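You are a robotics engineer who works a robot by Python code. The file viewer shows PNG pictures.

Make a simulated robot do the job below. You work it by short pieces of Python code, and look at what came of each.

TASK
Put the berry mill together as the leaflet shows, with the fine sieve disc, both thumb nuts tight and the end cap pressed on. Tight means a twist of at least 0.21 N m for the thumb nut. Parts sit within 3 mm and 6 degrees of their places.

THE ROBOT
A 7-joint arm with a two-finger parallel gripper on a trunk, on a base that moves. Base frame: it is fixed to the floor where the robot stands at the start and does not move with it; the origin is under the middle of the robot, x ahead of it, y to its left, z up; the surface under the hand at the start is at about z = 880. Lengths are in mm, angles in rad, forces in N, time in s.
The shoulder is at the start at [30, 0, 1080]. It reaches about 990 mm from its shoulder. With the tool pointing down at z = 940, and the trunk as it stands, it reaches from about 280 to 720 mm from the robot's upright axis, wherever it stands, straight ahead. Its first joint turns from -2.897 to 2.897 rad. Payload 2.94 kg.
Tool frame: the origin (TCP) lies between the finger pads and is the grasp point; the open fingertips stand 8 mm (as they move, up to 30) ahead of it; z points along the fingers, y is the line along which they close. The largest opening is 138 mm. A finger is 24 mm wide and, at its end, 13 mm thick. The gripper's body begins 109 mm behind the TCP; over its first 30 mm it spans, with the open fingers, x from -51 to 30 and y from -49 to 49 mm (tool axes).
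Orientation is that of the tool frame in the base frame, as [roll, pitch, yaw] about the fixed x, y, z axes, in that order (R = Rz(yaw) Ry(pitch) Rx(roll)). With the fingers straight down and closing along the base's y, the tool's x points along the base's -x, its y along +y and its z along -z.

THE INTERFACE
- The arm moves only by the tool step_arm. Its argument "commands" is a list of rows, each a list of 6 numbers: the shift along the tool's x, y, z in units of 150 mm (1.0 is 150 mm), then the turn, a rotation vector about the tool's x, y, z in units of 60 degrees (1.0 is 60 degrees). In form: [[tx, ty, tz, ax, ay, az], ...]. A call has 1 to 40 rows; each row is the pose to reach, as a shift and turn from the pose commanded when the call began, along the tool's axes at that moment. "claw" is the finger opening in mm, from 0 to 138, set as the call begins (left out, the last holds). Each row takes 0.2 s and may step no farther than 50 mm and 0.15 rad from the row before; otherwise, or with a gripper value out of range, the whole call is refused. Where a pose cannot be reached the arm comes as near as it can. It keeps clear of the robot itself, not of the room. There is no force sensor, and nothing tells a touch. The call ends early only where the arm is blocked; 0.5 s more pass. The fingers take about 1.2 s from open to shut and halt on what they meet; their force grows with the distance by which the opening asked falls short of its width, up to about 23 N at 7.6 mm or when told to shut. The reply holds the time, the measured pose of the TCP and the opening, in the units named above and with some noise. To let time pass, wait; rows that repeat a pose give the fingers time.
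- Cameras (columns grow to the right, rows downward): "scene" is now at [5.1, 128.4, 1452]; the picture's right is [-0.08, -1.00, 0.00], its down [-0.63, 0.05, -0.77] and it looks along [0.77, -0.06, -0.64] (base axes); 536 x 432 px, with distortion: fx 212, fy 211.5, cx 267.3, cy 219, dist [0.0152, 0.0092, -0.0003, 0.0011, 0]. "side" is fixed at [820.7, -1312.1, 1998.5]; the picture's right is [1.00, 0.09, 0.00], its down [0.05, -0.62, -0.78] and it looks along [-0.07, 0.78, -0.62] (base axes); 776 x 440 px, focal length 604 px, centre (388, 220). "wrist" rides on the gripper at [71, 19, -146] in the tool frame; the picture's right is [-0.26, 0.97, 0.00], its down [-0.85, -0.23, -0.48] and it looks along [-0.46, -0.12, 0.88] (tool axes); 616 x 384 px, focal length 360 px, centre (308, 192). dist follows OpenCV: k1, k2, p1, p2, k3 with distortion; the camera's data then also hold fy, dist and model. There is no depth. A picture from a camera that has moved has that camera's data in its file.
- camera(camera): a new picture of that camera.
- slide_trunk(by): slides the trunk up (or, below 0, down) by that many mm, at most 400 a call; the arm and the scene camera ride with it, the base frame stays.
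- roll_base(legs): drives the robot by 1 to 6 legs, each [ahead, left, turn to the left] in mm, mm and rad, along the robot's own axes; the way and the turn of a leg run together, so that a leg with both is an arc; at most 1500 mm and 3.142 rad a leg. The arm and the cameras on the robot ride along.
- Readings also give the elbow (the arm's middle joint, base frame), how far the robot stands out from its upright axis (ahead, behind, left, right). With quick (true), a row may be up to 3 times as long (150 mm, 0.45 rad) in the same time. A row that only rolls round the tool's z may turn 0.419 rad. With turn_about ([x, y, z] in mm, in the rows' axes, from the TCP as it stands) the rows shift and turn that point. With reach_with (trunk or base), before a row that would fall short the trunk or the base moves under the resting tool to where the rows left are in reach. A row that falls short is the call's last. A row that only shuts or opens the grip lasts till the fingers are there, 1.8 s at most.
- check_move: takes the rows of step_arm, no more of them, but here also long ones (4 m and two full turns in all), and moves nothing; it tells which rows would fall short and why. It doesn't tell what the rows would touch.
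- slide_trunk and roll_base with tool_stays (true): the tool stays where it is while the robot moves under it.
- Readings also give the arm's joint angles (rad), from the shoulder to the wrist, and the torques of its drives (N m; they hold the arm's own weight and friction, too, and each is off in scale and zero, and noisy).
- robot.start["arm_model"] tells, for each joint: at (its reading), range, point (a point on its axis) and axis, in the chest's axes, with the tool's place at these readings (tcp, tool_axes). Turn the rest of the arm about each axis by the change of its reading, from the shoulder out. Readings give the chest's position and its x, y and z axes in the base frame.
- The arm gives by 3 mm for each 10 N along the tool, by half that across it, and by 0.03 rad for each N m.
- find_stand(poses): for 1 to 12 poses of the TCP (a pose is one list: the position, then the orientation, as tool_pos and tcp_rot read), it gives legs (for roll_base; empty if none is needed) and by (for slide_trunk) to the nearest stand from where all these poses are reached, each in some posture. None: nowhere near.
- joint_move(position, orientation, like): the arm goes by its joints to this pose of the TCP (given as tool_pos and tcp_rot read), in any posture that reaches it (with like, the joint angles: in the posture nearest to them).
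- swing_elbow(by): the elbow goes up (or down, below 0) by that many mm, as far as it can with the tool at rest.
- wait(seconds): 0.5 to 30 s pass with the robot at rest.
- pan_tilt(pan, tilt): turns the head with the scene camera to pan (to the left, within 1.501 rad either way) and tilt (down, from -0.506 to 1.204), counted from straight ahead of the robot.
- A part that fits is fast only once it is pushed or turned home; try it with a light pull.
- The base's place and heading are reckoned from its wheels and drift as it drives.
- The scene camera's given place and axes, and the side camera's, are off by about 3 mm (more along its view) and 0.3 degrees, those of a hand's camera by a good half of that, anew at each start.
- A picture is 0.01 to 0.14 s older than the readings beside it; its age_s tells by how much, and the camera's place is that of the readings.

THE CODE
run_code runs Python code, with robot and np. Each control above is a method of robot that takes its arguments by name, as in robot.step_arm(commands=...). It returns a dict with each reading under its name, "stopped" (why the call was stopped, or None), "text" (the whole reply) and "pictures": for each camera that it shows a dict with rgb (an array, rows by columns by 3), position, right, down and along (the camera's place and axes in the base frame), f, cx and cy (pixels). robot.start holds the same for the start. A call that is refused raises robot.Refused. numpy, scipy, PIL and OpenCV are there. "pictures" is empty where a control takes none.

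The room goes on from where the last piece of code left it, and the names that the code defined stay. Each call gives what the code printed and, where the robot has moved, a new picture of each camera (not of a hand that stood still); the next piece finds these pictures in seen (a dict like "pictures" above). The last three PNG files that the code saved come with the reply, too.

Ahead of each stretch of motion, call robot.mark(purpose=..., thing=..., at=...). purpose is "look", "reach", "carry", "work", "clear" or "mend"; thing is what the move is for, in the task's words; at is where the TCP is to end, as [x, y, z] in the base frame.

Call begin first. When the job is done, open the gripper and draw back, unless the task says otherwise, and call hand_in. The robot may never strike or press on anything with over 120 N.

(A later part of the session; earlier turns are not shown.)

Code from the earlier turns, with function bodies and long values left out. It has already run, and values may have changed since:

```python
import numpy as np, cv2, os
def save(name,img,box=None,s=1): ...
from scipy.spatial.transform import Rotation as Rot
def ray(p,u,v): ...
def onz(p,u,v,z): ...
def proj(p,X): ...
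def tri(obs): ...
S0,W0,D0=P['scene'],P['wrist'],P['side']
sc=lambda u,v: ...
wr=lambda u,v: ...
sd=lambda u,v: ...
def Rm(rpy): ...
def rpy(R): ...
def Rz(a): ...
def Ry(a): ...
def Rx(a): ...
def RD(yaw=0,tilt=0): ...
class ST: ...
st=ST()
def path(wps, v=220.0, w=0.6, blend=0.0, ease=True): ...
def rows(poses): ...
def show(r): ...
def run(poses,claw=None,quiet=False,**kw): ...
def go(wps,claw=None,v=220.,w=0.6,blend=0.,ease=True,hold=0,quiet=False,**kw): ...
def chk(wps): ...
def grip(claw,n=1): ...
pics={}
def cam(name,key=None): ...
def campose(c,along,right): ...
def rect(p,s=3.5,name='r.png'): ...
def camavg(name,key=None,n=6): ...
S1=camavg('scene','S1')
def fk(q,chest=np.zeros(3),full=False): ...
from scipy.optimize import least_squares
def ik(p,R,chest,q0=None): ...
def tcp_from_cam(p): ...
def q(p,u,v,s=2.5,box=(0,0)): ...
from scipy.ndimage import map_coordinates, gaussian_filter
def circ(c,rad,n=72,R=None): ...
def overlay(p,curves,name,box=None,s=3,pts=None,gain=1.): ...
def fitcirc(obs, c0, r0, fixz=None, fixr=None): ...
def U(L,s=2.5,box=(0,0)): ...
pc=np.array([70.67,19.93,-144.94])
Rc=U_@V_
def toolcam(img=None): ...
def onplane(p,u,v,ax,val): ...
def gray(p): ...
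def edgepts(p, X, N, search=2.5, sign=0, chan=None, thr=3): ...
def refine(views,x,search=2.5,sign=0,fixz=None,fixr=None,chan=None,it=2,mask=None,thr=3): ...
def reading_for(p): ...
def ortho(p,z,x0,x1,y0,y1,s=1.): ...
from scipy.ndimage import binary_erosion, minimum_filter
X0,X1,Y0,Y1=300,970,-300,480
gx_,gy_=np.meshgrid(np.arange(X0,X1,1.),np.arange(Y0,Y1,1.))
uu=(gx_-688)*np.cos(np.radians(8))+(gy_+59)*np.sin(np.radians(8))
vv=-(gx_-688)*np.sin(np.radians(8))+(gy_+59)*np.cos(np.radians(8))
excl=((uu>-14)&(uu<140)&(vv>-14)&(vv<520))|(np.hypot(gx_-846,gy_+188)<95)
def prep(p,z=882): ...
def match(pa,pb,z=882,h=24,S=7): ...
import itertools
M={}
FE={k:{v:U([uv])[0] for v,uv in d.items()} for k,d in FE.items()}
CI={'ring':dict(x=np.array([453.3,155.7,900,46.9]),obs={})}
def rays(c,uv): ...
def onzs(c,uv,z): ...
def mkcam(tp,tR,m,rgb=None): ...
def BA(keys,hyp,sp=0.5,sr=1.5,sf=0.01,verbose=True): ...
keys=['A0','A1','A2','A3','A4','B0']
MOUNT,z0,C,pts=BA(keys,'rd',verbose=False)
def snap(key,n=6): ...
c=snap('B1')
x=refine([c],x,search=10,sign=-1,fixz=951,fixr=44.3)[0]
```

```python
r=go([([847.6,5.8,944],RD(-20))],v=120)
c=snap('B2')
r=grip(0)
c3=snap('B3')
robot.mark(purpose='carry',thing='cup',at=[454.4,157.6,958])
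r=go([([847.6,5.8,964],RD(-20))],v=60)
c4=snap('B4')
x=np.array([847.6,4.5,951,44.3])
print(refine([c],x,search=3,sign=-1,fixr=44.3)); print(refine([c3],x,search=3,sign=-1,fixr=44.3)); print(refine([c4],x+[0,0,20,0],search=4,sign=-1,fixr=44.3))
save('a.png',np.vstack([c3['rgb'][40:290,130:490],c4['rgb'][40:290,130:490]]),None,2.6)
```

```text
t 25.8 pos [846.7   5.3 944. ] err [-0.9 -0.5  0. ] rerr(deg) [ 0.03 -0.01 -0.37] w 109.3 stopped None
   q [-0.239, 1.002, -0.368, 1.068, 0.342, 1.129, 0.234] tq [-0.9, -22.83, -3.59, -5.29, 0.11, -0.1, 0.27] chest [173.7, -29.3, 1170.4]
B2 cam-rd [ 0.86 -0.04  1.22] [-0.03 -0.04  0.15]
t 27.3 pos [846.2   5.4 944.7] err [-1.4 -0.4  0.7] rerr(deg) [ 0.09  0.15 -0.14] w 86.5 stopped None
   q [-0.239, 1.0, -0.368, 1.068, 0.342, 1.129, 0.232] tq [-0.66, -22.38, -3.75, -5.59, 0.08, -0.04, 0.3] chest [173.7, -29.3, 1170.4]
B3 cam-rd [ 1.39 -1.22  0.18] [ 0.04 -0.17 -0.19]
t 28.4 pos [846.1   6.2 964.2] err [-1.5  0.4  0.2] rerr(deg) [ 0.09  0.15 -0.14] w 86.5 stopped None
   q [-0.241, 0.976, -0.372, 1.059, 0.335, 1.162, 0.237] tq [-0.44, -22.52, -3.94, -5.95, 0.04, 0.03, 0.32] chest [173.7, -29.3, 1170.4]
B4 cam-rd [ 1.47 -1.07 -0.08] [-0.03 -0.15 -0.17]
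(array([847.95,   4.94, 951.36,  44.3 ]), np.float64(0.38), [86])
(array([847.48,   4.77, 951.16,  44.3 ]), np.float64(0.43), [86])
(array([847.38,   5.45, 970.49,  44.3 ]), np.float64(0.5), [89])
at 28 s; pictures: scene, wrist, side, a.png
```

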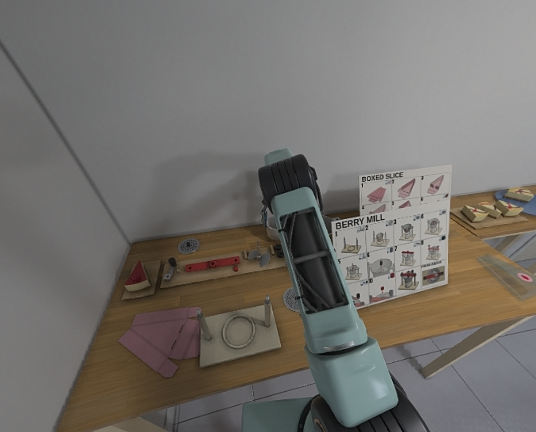

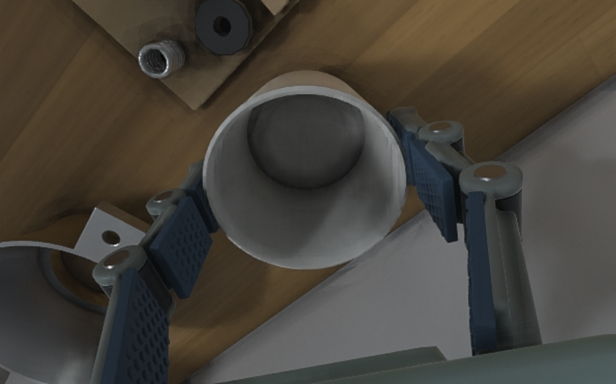

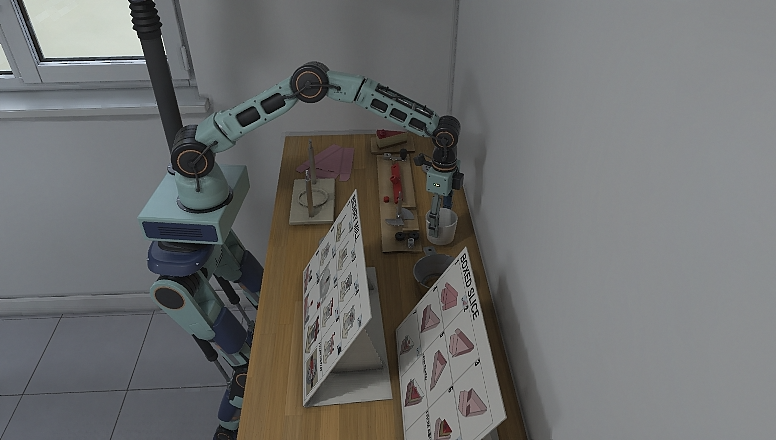

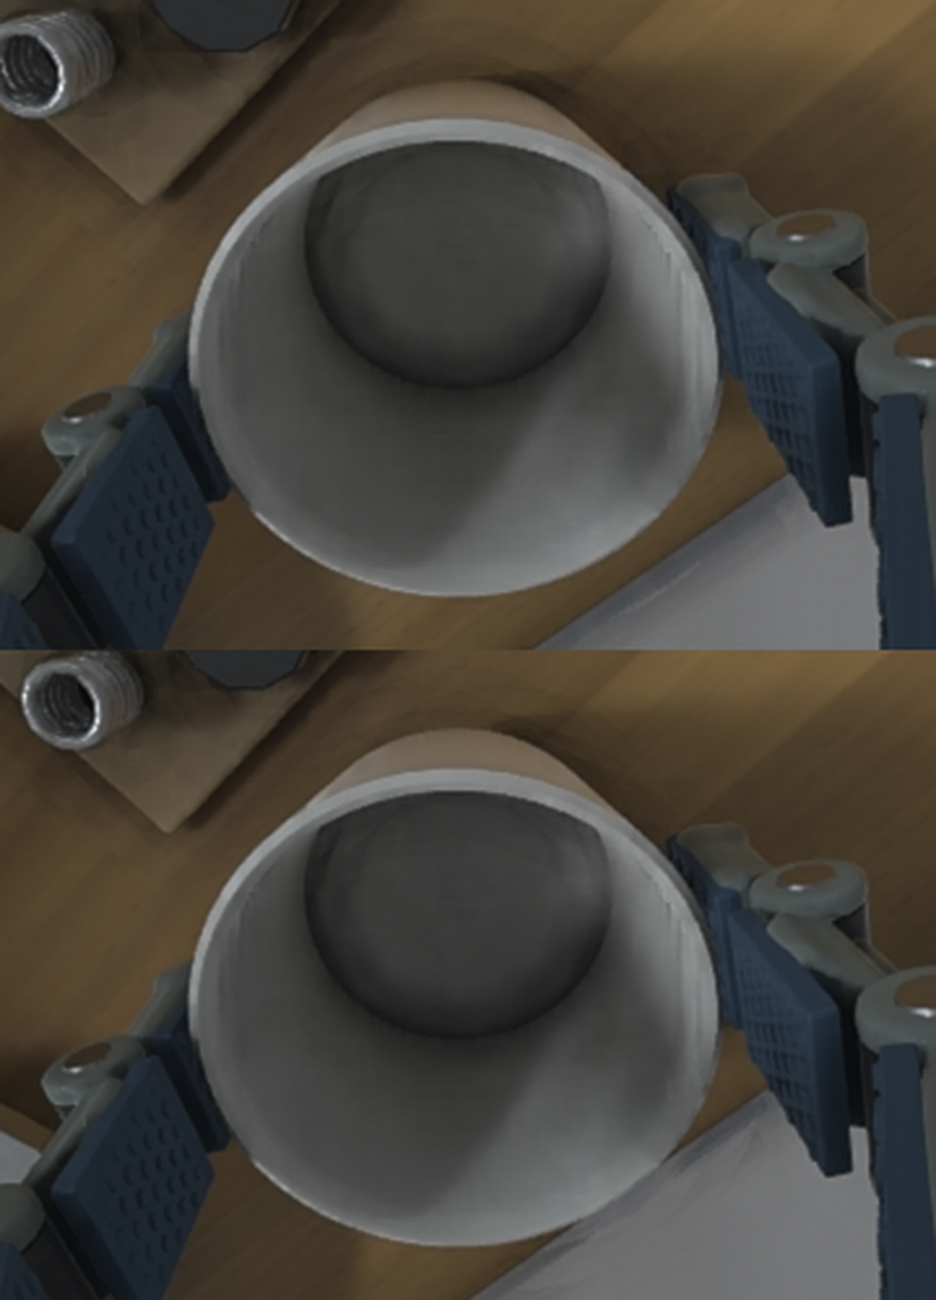

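```python
def intool(c,X):
    tp,tR=c['rd']; return (np.array(X)-tp)@tR
xc=refine([c4],np.array([847.4,5.4,970.5,44.3]),search=2,sign=-1,fixr=44.3)[0]; cup_t=intool(c4,xc[:3]); print(cup_t)
r=go([([845,6,1010],RD(-20)),([780,32,1085],RD(-23)),([600,102,1135],RD(-31)),([454.4,157.6,1130],RD(-37))],blend=0.25,v=[140,180,200,200])
c=snap('B5'); tp,tR=c['rd']
x=refine([c],np.r_[tp+tR@cup_t,44.3],search=3,sign=-1,fixr=44.3); print(x,intool(c,x[0][:3]))
overlay(c,[circ(x[0][:3],44.3),circ([454.4,157.6,903],46.3)],'a.png',None,2.5);
```

```text
[-1.32 -0.13 -6.57]
t 32.0 pos [ 453.8  159.1 1128.9] err [-0.6  1.5 -1.1] rerr(deg) [ 0.12 -0.09 -0.05] w 86.5 stopped None
   q [-0.885, -0.14, -0.218, 2.183, -0.033, 1.093, 1.326] tq [-0.17, -7.13, -1.17, -5.96, 0.18, -0.04, 0.26] chest [173.7, -29.3, 1170.4]
B5 cam-rd [ 1.11 -1.32  0.92] [-0.09 -0.16 -0.02]
(array([ 455.09,  157.28, 1134.68,   44.3 ]), np.float64(0.56), [71]) [-2.12 -0.66 -5.78]
at 32 s; pictures: scene, wrist, side, a.png
```

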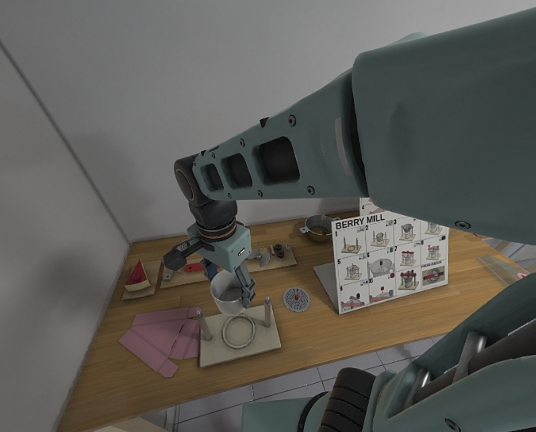

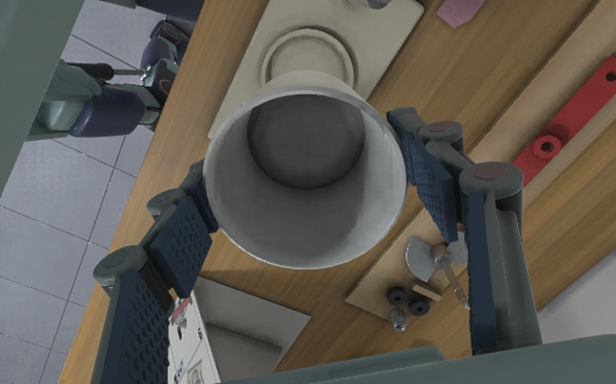

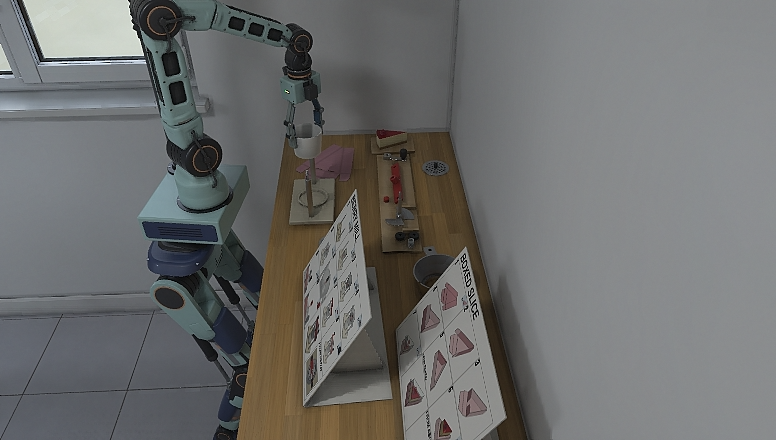

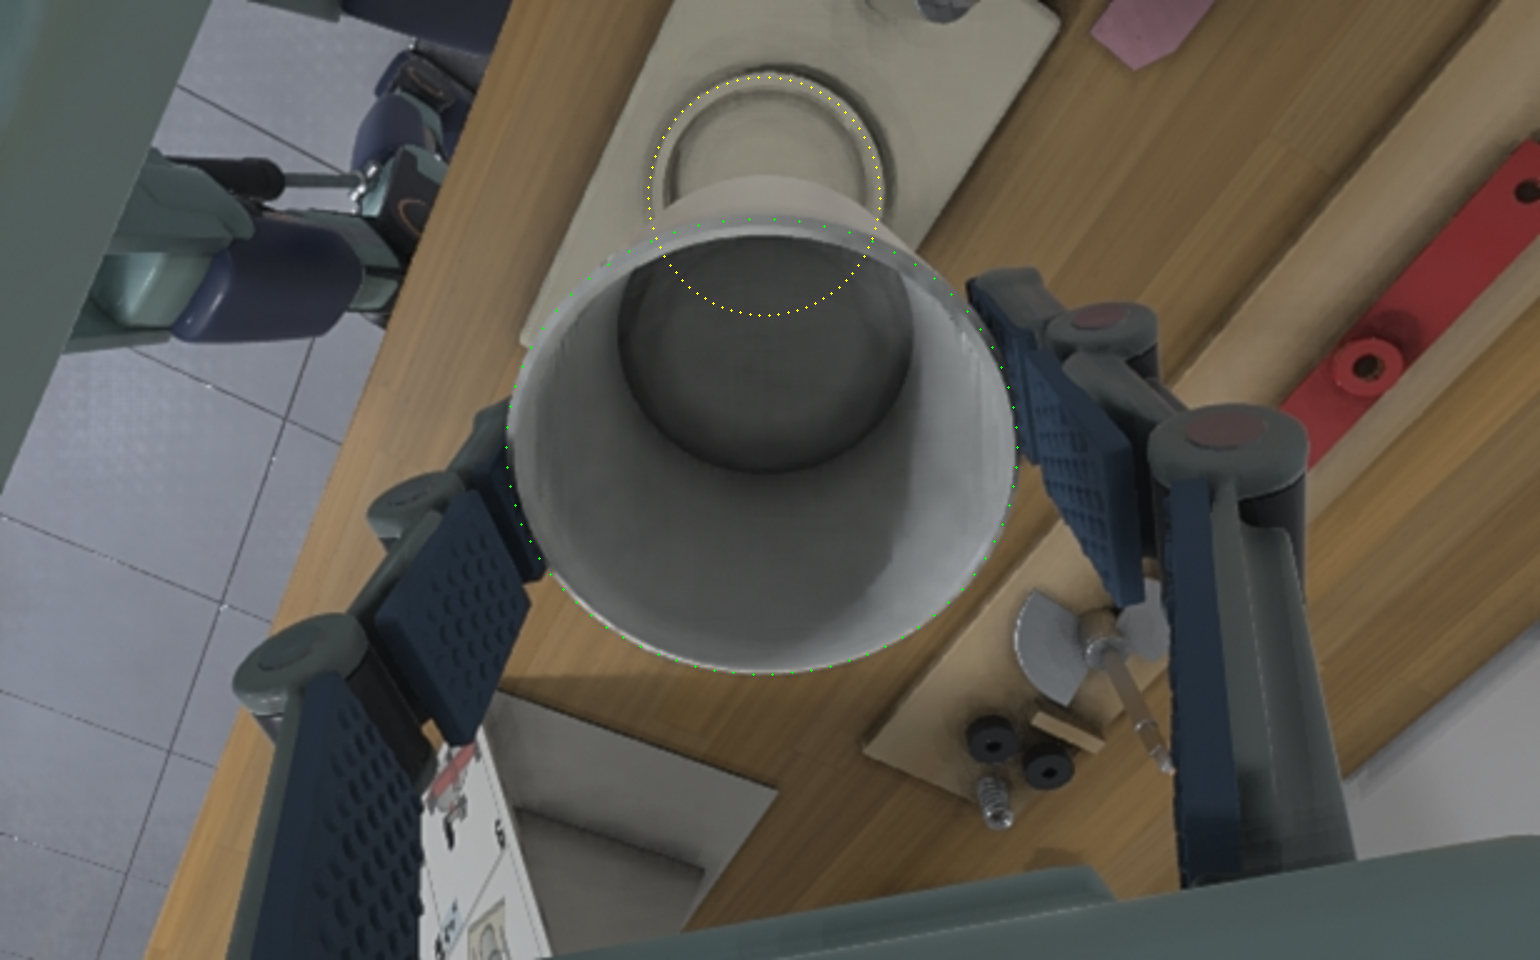

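```python
def addfe(view,d,s=2.5,box=(0,0)):
    for n,uv in d.items(): FE.setdefault(n,{})[view]=U([uv],s,box)[0]
def addci(name,view,x,search=1.5,sign=-1,mask=None,n=24,chan=None,thr=3):
    X=circ(x[:3],x[3],n); e=edgepts(C[view],X,(X-x[:3])/x[3],search,sign,chan,thr)
    if mask: e=[a for a in e if mask(a)]
    CI.setdefault(name,dict(x=np.array(x,float),obs={}))['obs'][view]=e; return len(e)
addfe('B5',{'nutA':(993,746),'nutB':(1049,772),'boss':(1369,367),'boardc':(861,749),'holeL':(1527,191),'lb':(779,791),'tab':(1134,70),'tab2':(1091,34),'shaft':(1169,769)})
addfe('B1',{'nutB':(605,37),'spring':(464,110),'ear':(364,488)}); addfe('A0',{'spring':(530,738)}); addfe('A1',{'spring':(544,435)}); addfe('B0',{'spring':(1003,807)}); addfe('B5',{'spring':(998,818)})
x=refine([C['B5']],np.array([454.4,159.6,903,46.3]),search=3,sign=-1,fixz=903,fixr=46.3,mask=lambda p,a:a[1]<80)[0]; print(x)
addci('ring','B5',x,mask=lambda a:a[1]<80)
for k in ['B1','B2']: addci('cup2',k,np.array([847.8,4.7,951.1,44.3]),2)
for a,b in [('A0','B1'),('A1','B1'),('A2','B1'),('B1','B2'),('B1','B4'),('B0','B5'),('A0','B5'),('A1','B5'),('A1','B2'),('A2','B2'),('B2','B3')]:
    m=match(pics[a],pics[b])
    if m: M[a,b]=m; print(a,b,len(m),np.median([x[3] for x in m],0))
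keys=['A0','A1','A2','A3','A4','B0','B1','B2','B5']
for h in ['cam','rd']:
    m,z0,C_,pts=BA(keys,h,sp=0.8,sr=2.5); print(pts['ring'],pts['tipR'])
```

```text
[454.81 159.84 903.    46.3 ]
A0 B1 4 [-0.11  0.68]
A1 B1 10 [0.17 2.61]
B1 B2 5 [-0.11 -0.19]
B1 B4 7 [-0.17 -0.21]
B0 B5 41 [ 0.49 -1.42]
A0 B5 23 [1.67 3.34]
A1 B5 27 [2.85 2.82]
A1 B2 3 [0.45 0.12]
B2 B3 7 [-0.07 -0.36]
cam cost 111.8 [(4.9, 8), (11.7, 54), (28.8, 102), (153.6, 536), (106.8, 170)]
 mount [-4.1   0.34  0.53 -1.55 -1.16  2.05 -0.  ] +- [1.15 0.95 1.72 1.66 1.51 2.09 0.01] z0 882.13 1.77
   A0 [ 0.01  0.13  0.42  1.19 -0.92  0.05]
   A1 [ 0.98  0.2   0.12 -0.84 -0.54 -1.67]
   A2 [-0.05 -0.63  0.58 -0.19 -0.25 -0.75]
   A3 [-0.31  0.29 -0.15 -0.59 -0.35 -0.71]
   A4 [-0.53  0.47 -0.46  0.51 -0.17 -0.76]
   B0 [-0.5  -1.02 -0.32 -0.16 -0.66  1.33]
   B1 [ 0.14 -0.51  0.49  0.54  0.38  0.67]
   B2 [ 0.19  0.46 -0.43  1.39  0.4  -0.43]
   B5 [ 0.21  0.34 -0.31  0.12  2.01  1.38]
[457.66 157.14 904.32  46.15] [ 468.5    74.08 1061.55]
rd cost 112.3 [(3.3, 8), (13.7, 54), (25.7, 102), (157.5, 536), (107.8, 170)]
 mount [-2.59  0.74  0.27 -2.32 -1.66  3.91 -0.  ] +- [1.1  0.93 1.68 1.66 1.49 2.2  0.01] z0 881.58 1.73
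   A0 [-0.03 -0.04  0.17 -0.24  0.45 -0.48]
   A1 [ 0.26  0.62 -0.4  -0.76  0.37 -1.03]
   A2 [ 0.54 -0.62  0.76  0.89 -0.68 -1.29]
   A3 [-0.34  0.14 -0.15 -0.77 -0.43 -1.  ]
   A4 [-0.54  0.25 -0.28  0.32 -0.1  -0.68]
   B0 [-0.02  0.27  0.04  0.17 -0.49  3.93]
   B1 [ 0.32  0.26 -0.04  2.43  0.21 -3.14]
   B2 [-0.07 -0.03  0.01  0.46  0.27  1.33]
   B5 [-0.11 -1.12 -0.06 -1.79  0.07  1.44]
[455.33 158.06 903.59  46.19] [ 466.08   74.85 1060.91]
at 32 s; pictures: none, as the robot has not moved
```

```python
def renominal():
    global pc,Rc
    ks=[k for k in pics if 'rd' in pics[k]]
    pcs=np.array([pics[k]['rd'][1].T@(pics[k]['position']-pics[k]['rd'][0]) for k in ks]); print(pcs.mean(0),pcs.std(0))
    pc=pcs.mean(0); Rc=Rot.from_matrix(np.array([pics[k]['rd'][1].T@np.stack([pics[k]['right'],pics[k]['down'],pics[k]['along']],1) for k in ks])).mean().as_matrix()
renominal()
def avgpose(p):
    a,B=tcp_from_cam(p); return (a+p['rd'][0])/2, Rot.from_matrix(np.array([B,p['rd'][1]])).mean().as_matrix()
import inspect
_tfc=tcp_from_cam
def BAavg(keys,**kw):
    sv={k:pics[k]['rd'] for k in keys}; av={k:avgpose(pics[k]) for k in keys}
    for k in keys: pics[k]['rd']=av[k]
    try: m,z0,C_,pts=BA(keys,'rd',**kw)
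    finally:
        for k in keys: pics[k]['rd']=sv[k]
    for k,c in C_.items():
        Rw=np.stack([c['right'],c['down'],c['along']],1); tR=Rw@Rc.T@Rot.from_rotvec(m[3:6]/1000).as_matrix().T
        c['rd']=(c['position']-tR@(pc+m[:3]),tR)
    return m,z0,C_,pts
MOUNT,z0,C_,pts=BAavg(keys,sp=0.45,sr=1.4); C.update(C_); print(pts)
def snap(key,n=6):
    p=camavg('wrist',key,n); p['rd']=(np.array(st.last['tool_pos']),Rm(st.last['tcp_rot'])); p['w']=st.last['width']; p['cmd']=(st.p.copy(),st.R.copy())
    av=avgpose(p); print(key,'avg',av[0],'avg-cmd',av[0]-st.p,np.degrees(Rot.from_matrix(av[1]@st.R.T).as_rotvec()))
    c=mkcam(*av,MOUNT,p['rgb']); c['rd']=av; C[key]=c
    return c
ring=pts['ring']
tg=ring[:2]+np.array([-1.0,1.1])
r=go([([tg[0]+0.3,tg[1]-0.8,976],RD(-37))],v=150)
c=snap('B6'); tp,tR=c['rd']
x=refine([c],np.r_[tp+tR@cup_t,44.3],search=3,sign=-1,fixr=44.3); print(x,intool(c,x[0][:3]))
overlay(c,[circ(x[0][:3],44.3),circ(ring[:3],46.3),circ(x[0][:3]-[0,0,69.4],38)],'a.png',None,2.5,gain=1.3);
```

```text
[  69.73   19.89 -145.51] [0.42 0.92 0.5 ]
rd cost 114.9 [(3.1, 8), (15.0, 54), (29.5, 102), (159.3, 536), (109.0, 170)]
 mount [-3.05  0.66  0.5  -0.74 -1.38  2.28  0.  ] +- [0.75 0.63 1.71 1.23 1.05 1.43 0.01] z0 882.14 1.73
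   A0 [-0.03  0.07  0.18  0.39  0.11 -0.48]
   A1 [ 0.46  0.19 -0.09 -0.39  0.09 -0.93]
   A2 [ 0.24 -0.68  0.68  0.21 -0.28 -0.44]
   A3 [-0.32  0.09 -0.12 -0.29 -0.06 -0.16]
   A4 [-0.41  0.22 -0.24  0.26 -0.08 -0.5 ]
   B0 [-0.21 -0.09 -0.1  -0.08 -0.53  2.19]
   B1 [ 0.17 -0.03  0.17  0.49  0.14 -0.69]
   B2 [ 0.04  0.19 -0.14  0.45  0.01  0.32]
   B5 [ 0.07 -0.14 -0.2  -0.88  0.97  1.  ]
{'nutA': array([736.15,  -0.05, 904.1 ]), 'nutB': array([775.78,   4.68, 904.12]), 'boss': array([694.79, 259.37, 921.07]), 'boardc': array([692.67, -59.09, 887.44]), 'holeL': array([695.74, 345.54, 902.2 ]), 'holeR': array([716.55, 175.98, 905.91]), 'tipR': array([ 467.52,   74.47, 1061.44]), 'pin': array([556.29, -36.54, 891.69]), 'c1': array([535.91,  57.56, 893.2 ]), 'c2': array([408.92,  42.66, 900.56]), 'shaft': array([729.62,  86.86, 990.99]), 'ear': array([ 822.28, -106.45,  947.7 ]), 'lb': array([ 677.1 , -117.93,  883.37]), 'tab': array([546.16, 283.44, 876.24]), 'tab2': array([518.55, 279.55, 890.33]), 'spring': array([768.54, -32.15, 913.93]), 'ring': array([456.76, 157.48, 903.83,  46.21]), 'cup': array([871.41,   8.2 , 951.92,  44.18]), 'cup2': array([849.71,   4.97, 953.26,  43.92])}
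t 35.9 pos [454.6 156.5 976.7] err [-1.46 -1.28  0.7 ] rerr(deg) [ 0.08 -0.14  0.01] w 86.5 stopped None
   q [-2.585, -0.534, -1.766, 2.398, -0.777, 0.792, 2.032] tq [0.03, 7.55, 3.24, -3.62, 0.16, 0.0, 0.26] chest [173.6, -29.3, 1170.5]
B6 avg [454.16 156.32 976.85] avg-cmd [-1.9  -1.47  0.85] [ 0.06 -0.16  0.07]
(array([456.97, 154.06, 982.34,  44.3 ]), np.float64(0.62), [45]) [-3.61 -0.1  -5.48]
at 36 s; pictures: scene, wrist, side, a.png
```

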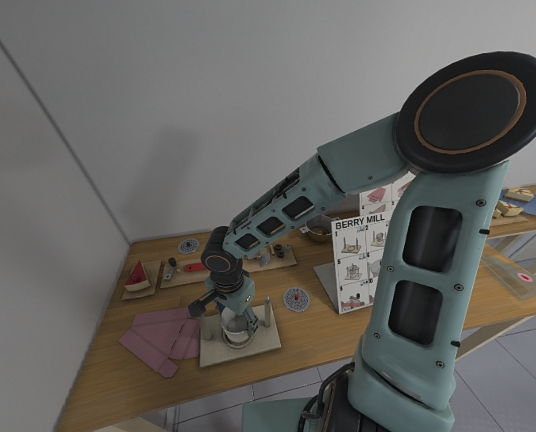

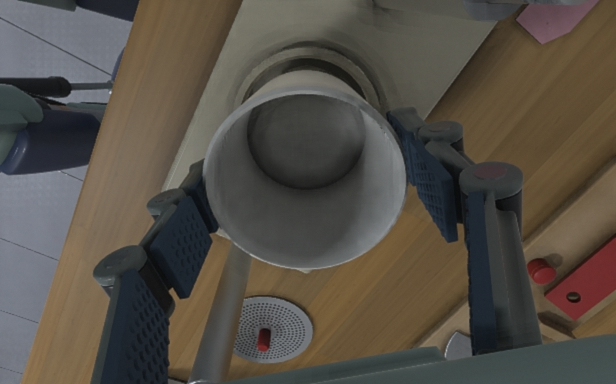

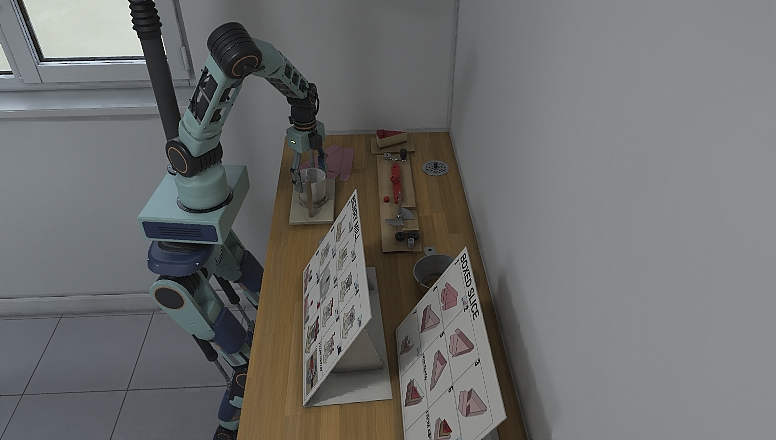

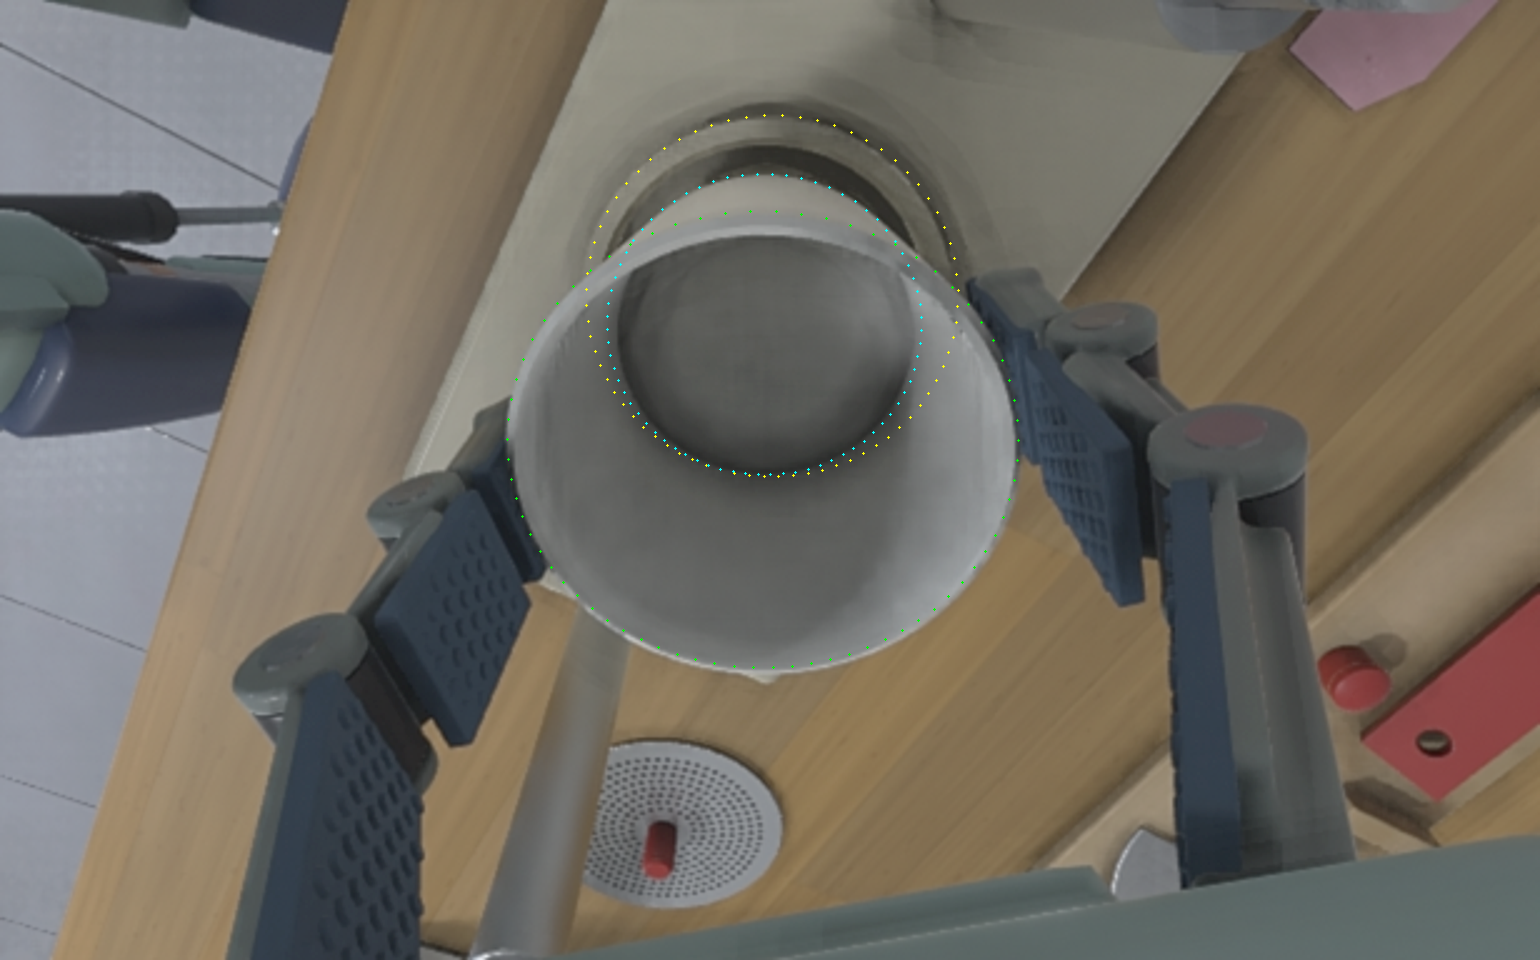

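```python
def recam(k):
    av=avgpose(pics[k]); c=mkcam(*av,MOUNT,pics[k]['rgb']); c['rd']=av; C[k]=c; return c
c4=recam('B4'); tp4,tR4=c4['rd']
x=refine([c4],np.r_[tp4+tR4@np.array([-4,0,-6.5]),44.2],search=3,sign=-1,fixr=44.2); cup_t=intool(c4,x[0][:3]); print(x,cup_t)
xr=refine([c],ring,search=2,sign=-1,fixz=903.8,mask=lambda p,a:a[1]<105); print(xr)
xr=refine([c],ring,search=2,sign=-1,fixz=903.8,fixr=46.2,mask=lambda p,a:a[1]<105); print(xr)
cb=tp+tR@(cup_t+[0,0,69.4]); print('cup bottom',cb, st.last['elbow'])
overlay(c,[circ(tp+tR@cup_t,44.2),circ(xr[0][:3],46.2),circ(cb,38),circ(xr[0][:3],41)],'a.png',(190,30,430,280),4.5,gain=1.3);
```

```text
(array([849.8 ,   4.52, 970.97,  44.2 ]), np.float64(0.46), [87]) [-3.68 -0.03 -7.12]
(array([456.04, 156.44, 903.8 ,  46.18]), np.float64(0.18), [37])
(array([456.06, 156.44, 903.8 ,  46.2 ]), np.float64(0.18), [37])
cup bottom [457.26 154.15 914.58] [381.1, -102.8, 1479.7]
at 36 s; pictures: a.png
```

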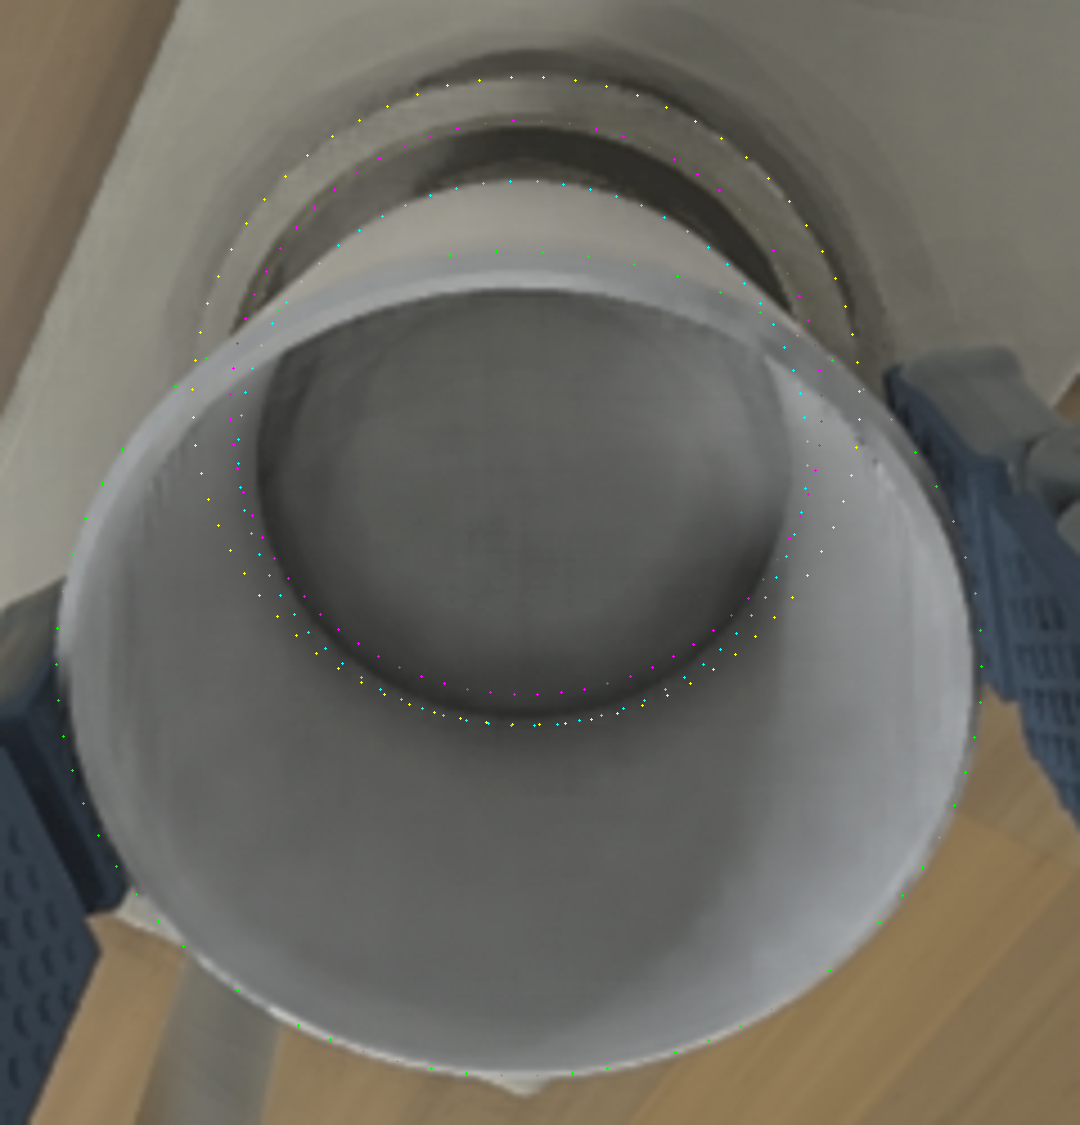

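```python
t=st.p+np.array([-1.2,2.3,0])
r=go([([t[0],t[1],970],None),([t[0],t[1],957],None)],v=40)
c=snap('B7'); tp,tR=c['rd']
xr=refine([c],ring,search=2,sign=-1,fixz=903.8,fixr=46.2,mask=lambda p,a:a[1]<105); print(xr)
cb=tp+tR@(cup_t+[0,0,69.4]); print('cup bottom',cb, st.last['elbow'])
overlay(c,[circ(tp+tR@cup_t,44.2),circ(xr[0][:3],46.2),circ(cb,38)],'a.png',(190,30,430,280),4.5,gain=1.3);
```

```text
t 37.0 pos [453.9 159.3 960.1] err [-0.96 -0.78  3.1 ] rerr(deg) [-0.1  -0.07  0.01] w 86.6 stopped None
   q [-2.672, -0.555, -1.859, 2.405, -0.833, 0.754, 2.086] tq [-1.87, 5.87, 2.62, -2.66, 0.27, -0.54, 0.26] chest [174.5, -30.0, 1170.3]
B7 avg [454.22 160.12 959.98] avg-cmd [-0.64  0.04  2.98] [-0.08 -0.1   0.05]
(array([456.92, 157.51, 903.8 ,  46.2 ]), np.float64(0.26), [33])
cup bottom [457.25 157.8  897.71] [395.7, -89.3, 1470.6]
at 37 s; pictures: scene, wrist, side, a.png
```

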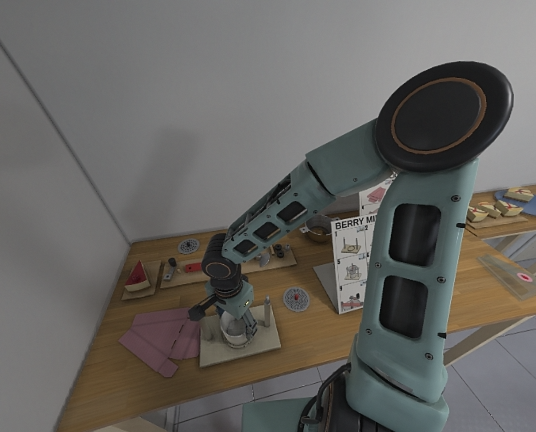

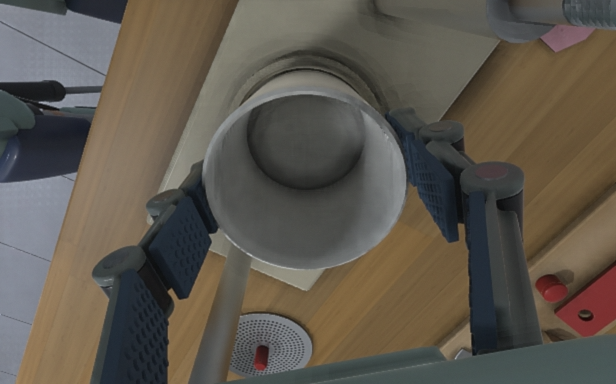

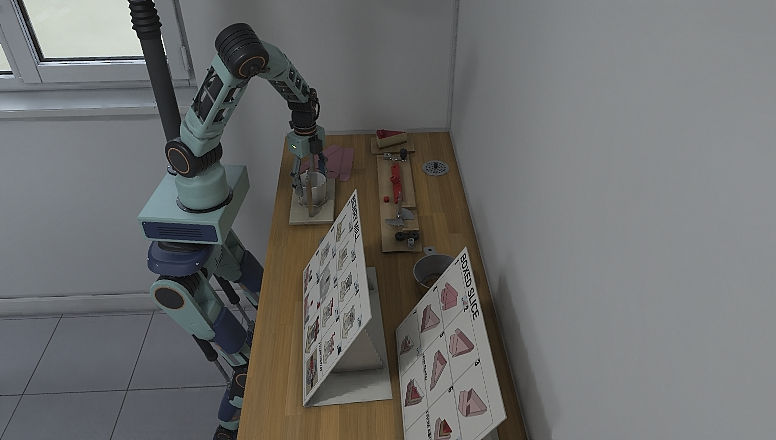

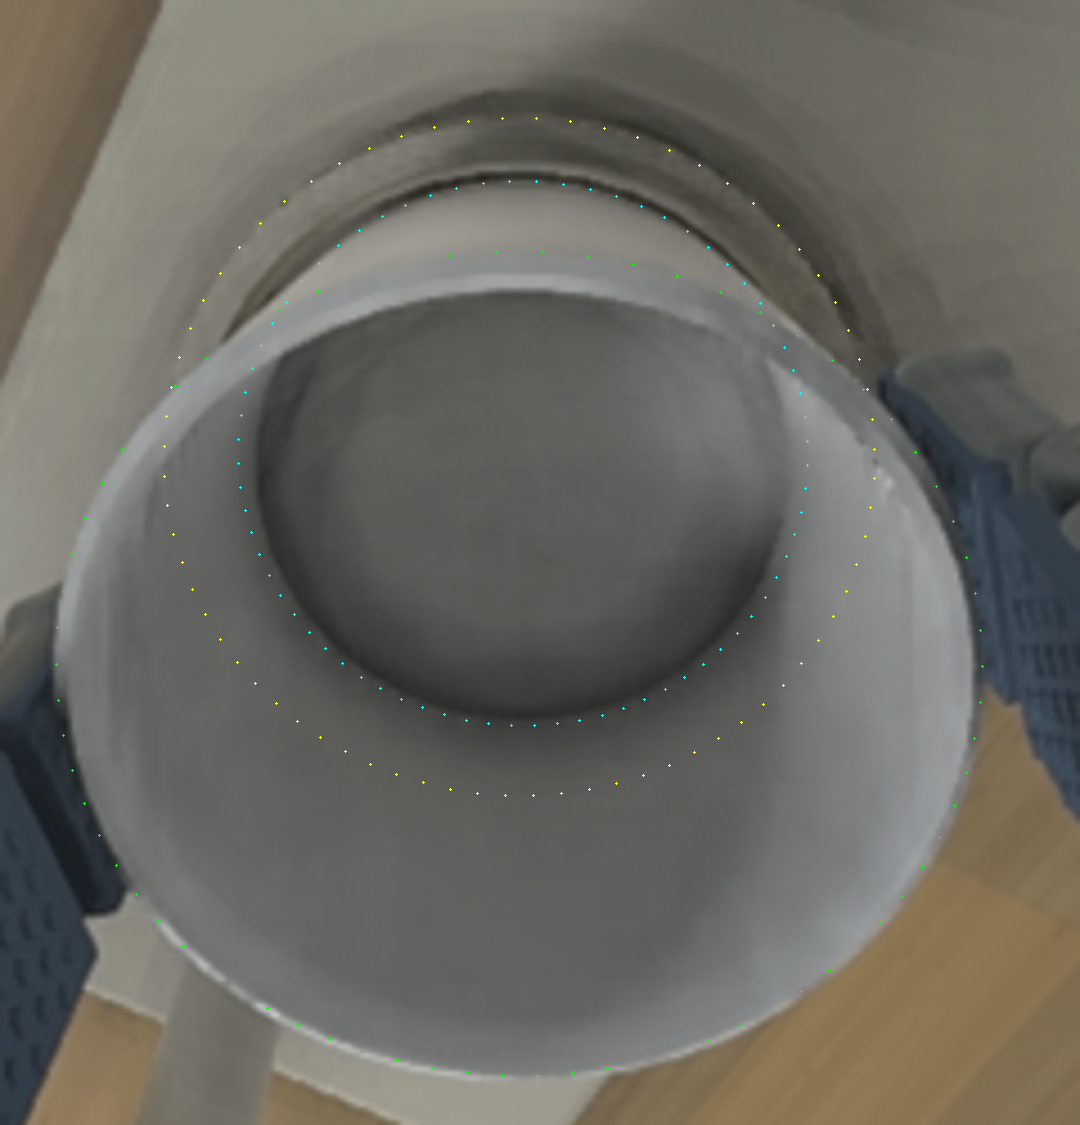

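```python
TL2,e=tri([q(D0,686,480,3.5,(270,110)),q(S1,943,26,4,(120,130))]); print('leaf2 TL',TL2,e,'BL',onz(*q(D0,440,770,3.5,(270,110)),882),'TR',onz(*q(D0,828,1080,3.5,(270,110)),1144))
print('near ear',pts['ear'],'far ear',onz(*q(C['B1'],152,857),947.5))
hx=np.array([848,-188,947.7,67.2])
for vs in (['A2'],['A3'],['B1'],['B2'],['B4'],['A1','A2','B1']):
    print(vs,refine([C[k] if k!='B4' else c4 for k in vs],hx,search=3,sign=-1,fixz=947.7))
robot.mark(purpose='clear',thing='cup',at=[454,160,1110])
r=grip(104)
r=go([([455,160,1020],RD(-37)),([450,160,1105],RD(-25))],v=200,blend=0.15)
c=snap('B8'); overlay(c,[circ([456.8,157.5,967.3],44.2)],'a.png',None,2.5,gain=1.2);
```

```text
leaf2 TL [ 903.05 -319.44 1145.3 ] [2.1, 2.1] BL [ 753.73 -337.26  882.  ] TR [ 961.35 -736.19 1144.  ]
near ear [ 822.28 -106.45  947.7 ] far ear [ 876.29 -267.13  947.5 ]
['A2'] (array([ 849.3 , -187.05,  947.7 ,   66.91]), np.float64(0.06), [35])
['A3'] (array([ 849.45, -188.13,  947.7 ,   67.26]), np.float64(0.05), [19])
['B1'] (array([ 849.23, -186.42,  947.7 ,   66.97]), np.float64(0.38), [58])
['B2'] (array([ 849.18, -186.39,  947.7 ,   66.74]), np.float64(0.39), [18])
['B4'] (array([ 848.81, -187.48,  947.7 ,   66.94]), np.float64(0.97), [24])
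['A1', 'A2', 'B1'] (array([ 849.13, -187.02,  947.7 ,   67.09]), np.float64(0.47), [54, 36, 60])
t 37.5 pos [453.5 161.6 957.6] err [-1.36  1.52  0.6 ] rerr(deg) [-0.06 -0.03  0.01] w 104.2 stopped None
   q [-2.681, -0.557, -1.868, 2.405, -0.838, 0.75, 2.091] tq [-0.12, 8.36, 3.18, -2.9, 0.1, -0.13, 0.28] chest [173.3, -29.1, 1169.9]
t 39.2 pos [ 451.5  160.3 1106. ] err [1.5 0.3 1. ] rerr(deg) [0.44 0.18 0.04] w 104.2 stopped None
   q [-2.215, -0.583, -1.213, 2.232, -0.583, 1.196, 1.733] tq [-1.12, 4.27, 3.25, -5.11, 0.22, 0.01, 0.26] chest [173.6, -28.8, 1170.4]
B8 avg [ 451.32  160.03 1105.81] avg-cmd [1.32 0.03 0.81] [0.41 0.12 0.02]
at 39 s; pictures: scene, wrist, side, a.png
```

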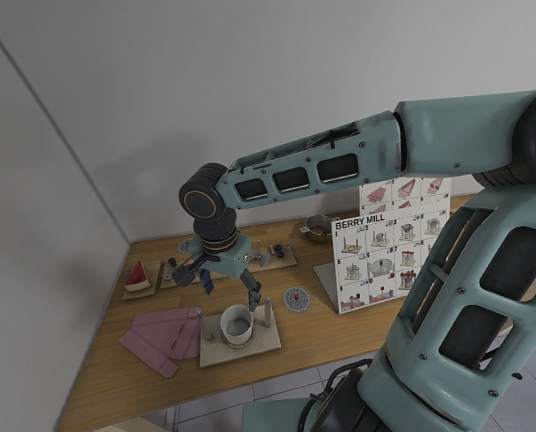

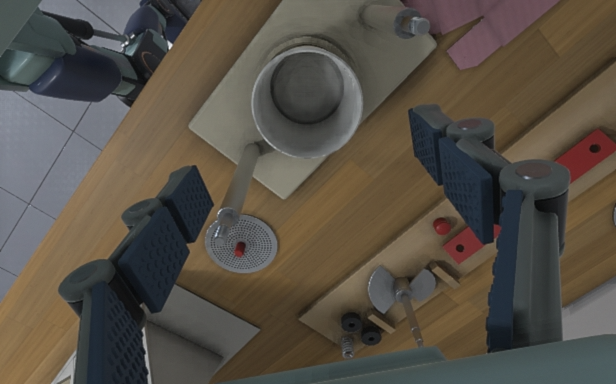

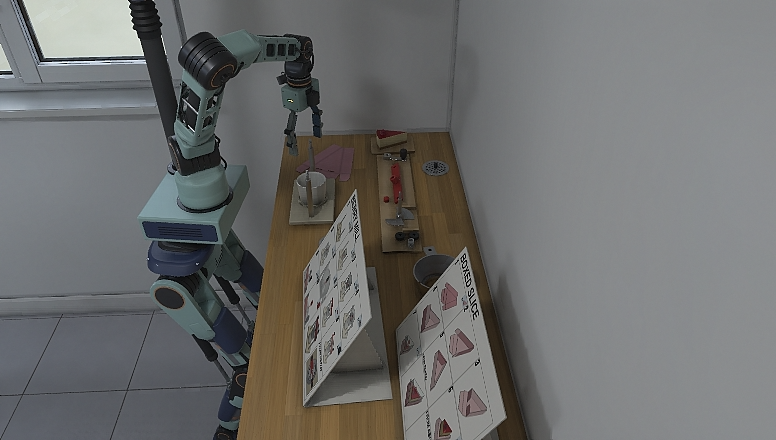

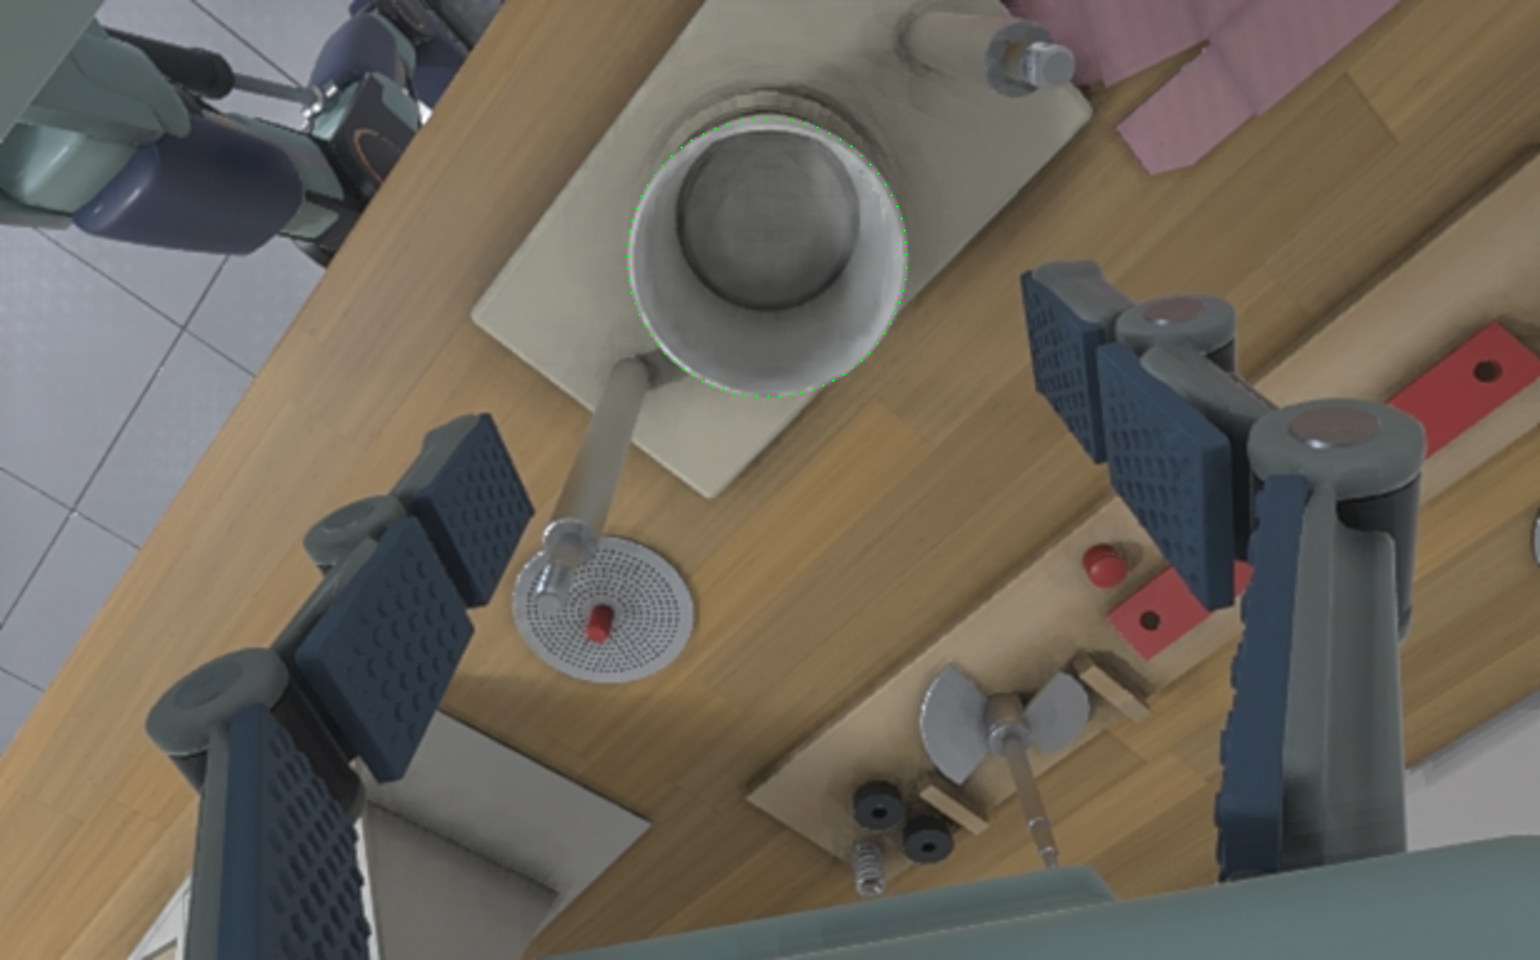

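```python
print(st.last['elbow'])
chk([([620,60,1130],RD(-20)),([790,-80,1090],RD(-15)),([849,-187,1020],RD(-14)),([849,-187,945],RD(-14))])
qn=np.array(st.last['joint angles']); ch=np.array(st.last['chest position'])
for tgt in [[640,50,1140],[560,100,1140]]:
    qg,e=ik(np.array(tgt),RD(-20),ch); print(qg,e)
    for s in np.linspace(0,1,7):
        a,B,pp=fk(qn+(qg-qn)*s,ch,True); print('  ',a,B[:,2],pp[3])
overlay(C['B8'],[],'a.png',(385,0,445,50),16,gain=1.2); overlay(C['B8'],[],'b.png',(200,195,250,255),16,gain=1.2);
```

```text
[341.6, -162.6, 1476.8]
every row is in reach
[-0.18  0.21 -0.    1.76  0.    1.17  0.53] 1.3043409229173235e-13
   [ 450.25  161.25 1105.9 ] [-0.    0.01 -1.  ] [ 342.19 -160.01 1477.49]
   [ 487.94  140.87 1156.32] [ 0.11  0.02 -0.99] [ 273.44 -154.28 1502.22]
   [ 516.11  123.53 1189.95] [ 0.18 -0.01 -0.98] [ 225.18 -120.33 1519.52]
   [ 542.99  110.35 1202.87] [ 0.2  -0.06 -0.98] [ 207.23  -72.9  1529.25]
   [ 573.3    96.79 1195.24] [ 0.16 -0.1  -0.98] [ 221.01  -29.26 1531.55]
   [ 606.6    77.53 1171.52] [ 0.08 -0.08 -0.99] [ 259.49   -4.88 1526.82]
   [ 640.   50. 1140.] [ 0. -0. -1.] [ 309.23   -9.76 1515.67]
[-0.35  0.04 -0.    1.97  0.    1.13  0.7 ] 2.546287337087941e-13
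   [ 450.25  161.25 1105.9 ] [-0.    0.01 -1.  ] [ 342.19 -160.01 1477.49]
   [ 473.05  144.39 1146.86] [ 0.08  0.03 -1.  ] [ 279.99 -161.13 1498.09]
   [ 489.05  131.11 1173.78] [ 0.14  0.02 -0.99] [ 230.69 -138.65 1513.81]
   [ 503.52  122.46 1184.74] [ 0.16 -0.02 -0.99] [ 202.23 -101.58 1524.56]
   [ 519.96  116.18 1180.28] [ 0.14 -0.04 -0.99] [ 197.74  -61.14 1530.47]
   [ 539.11  109.28 1163.54] [ 0.08 -0.05 -1.  ] [ 215.19  -28.55 1531.78]
   [ 560.  100. 1140.] [ 0. -0. -1.] [ 248.    -12.79 1528.87]
at 39 s; pictures: scene, wrist, side, a.png, b.png
```

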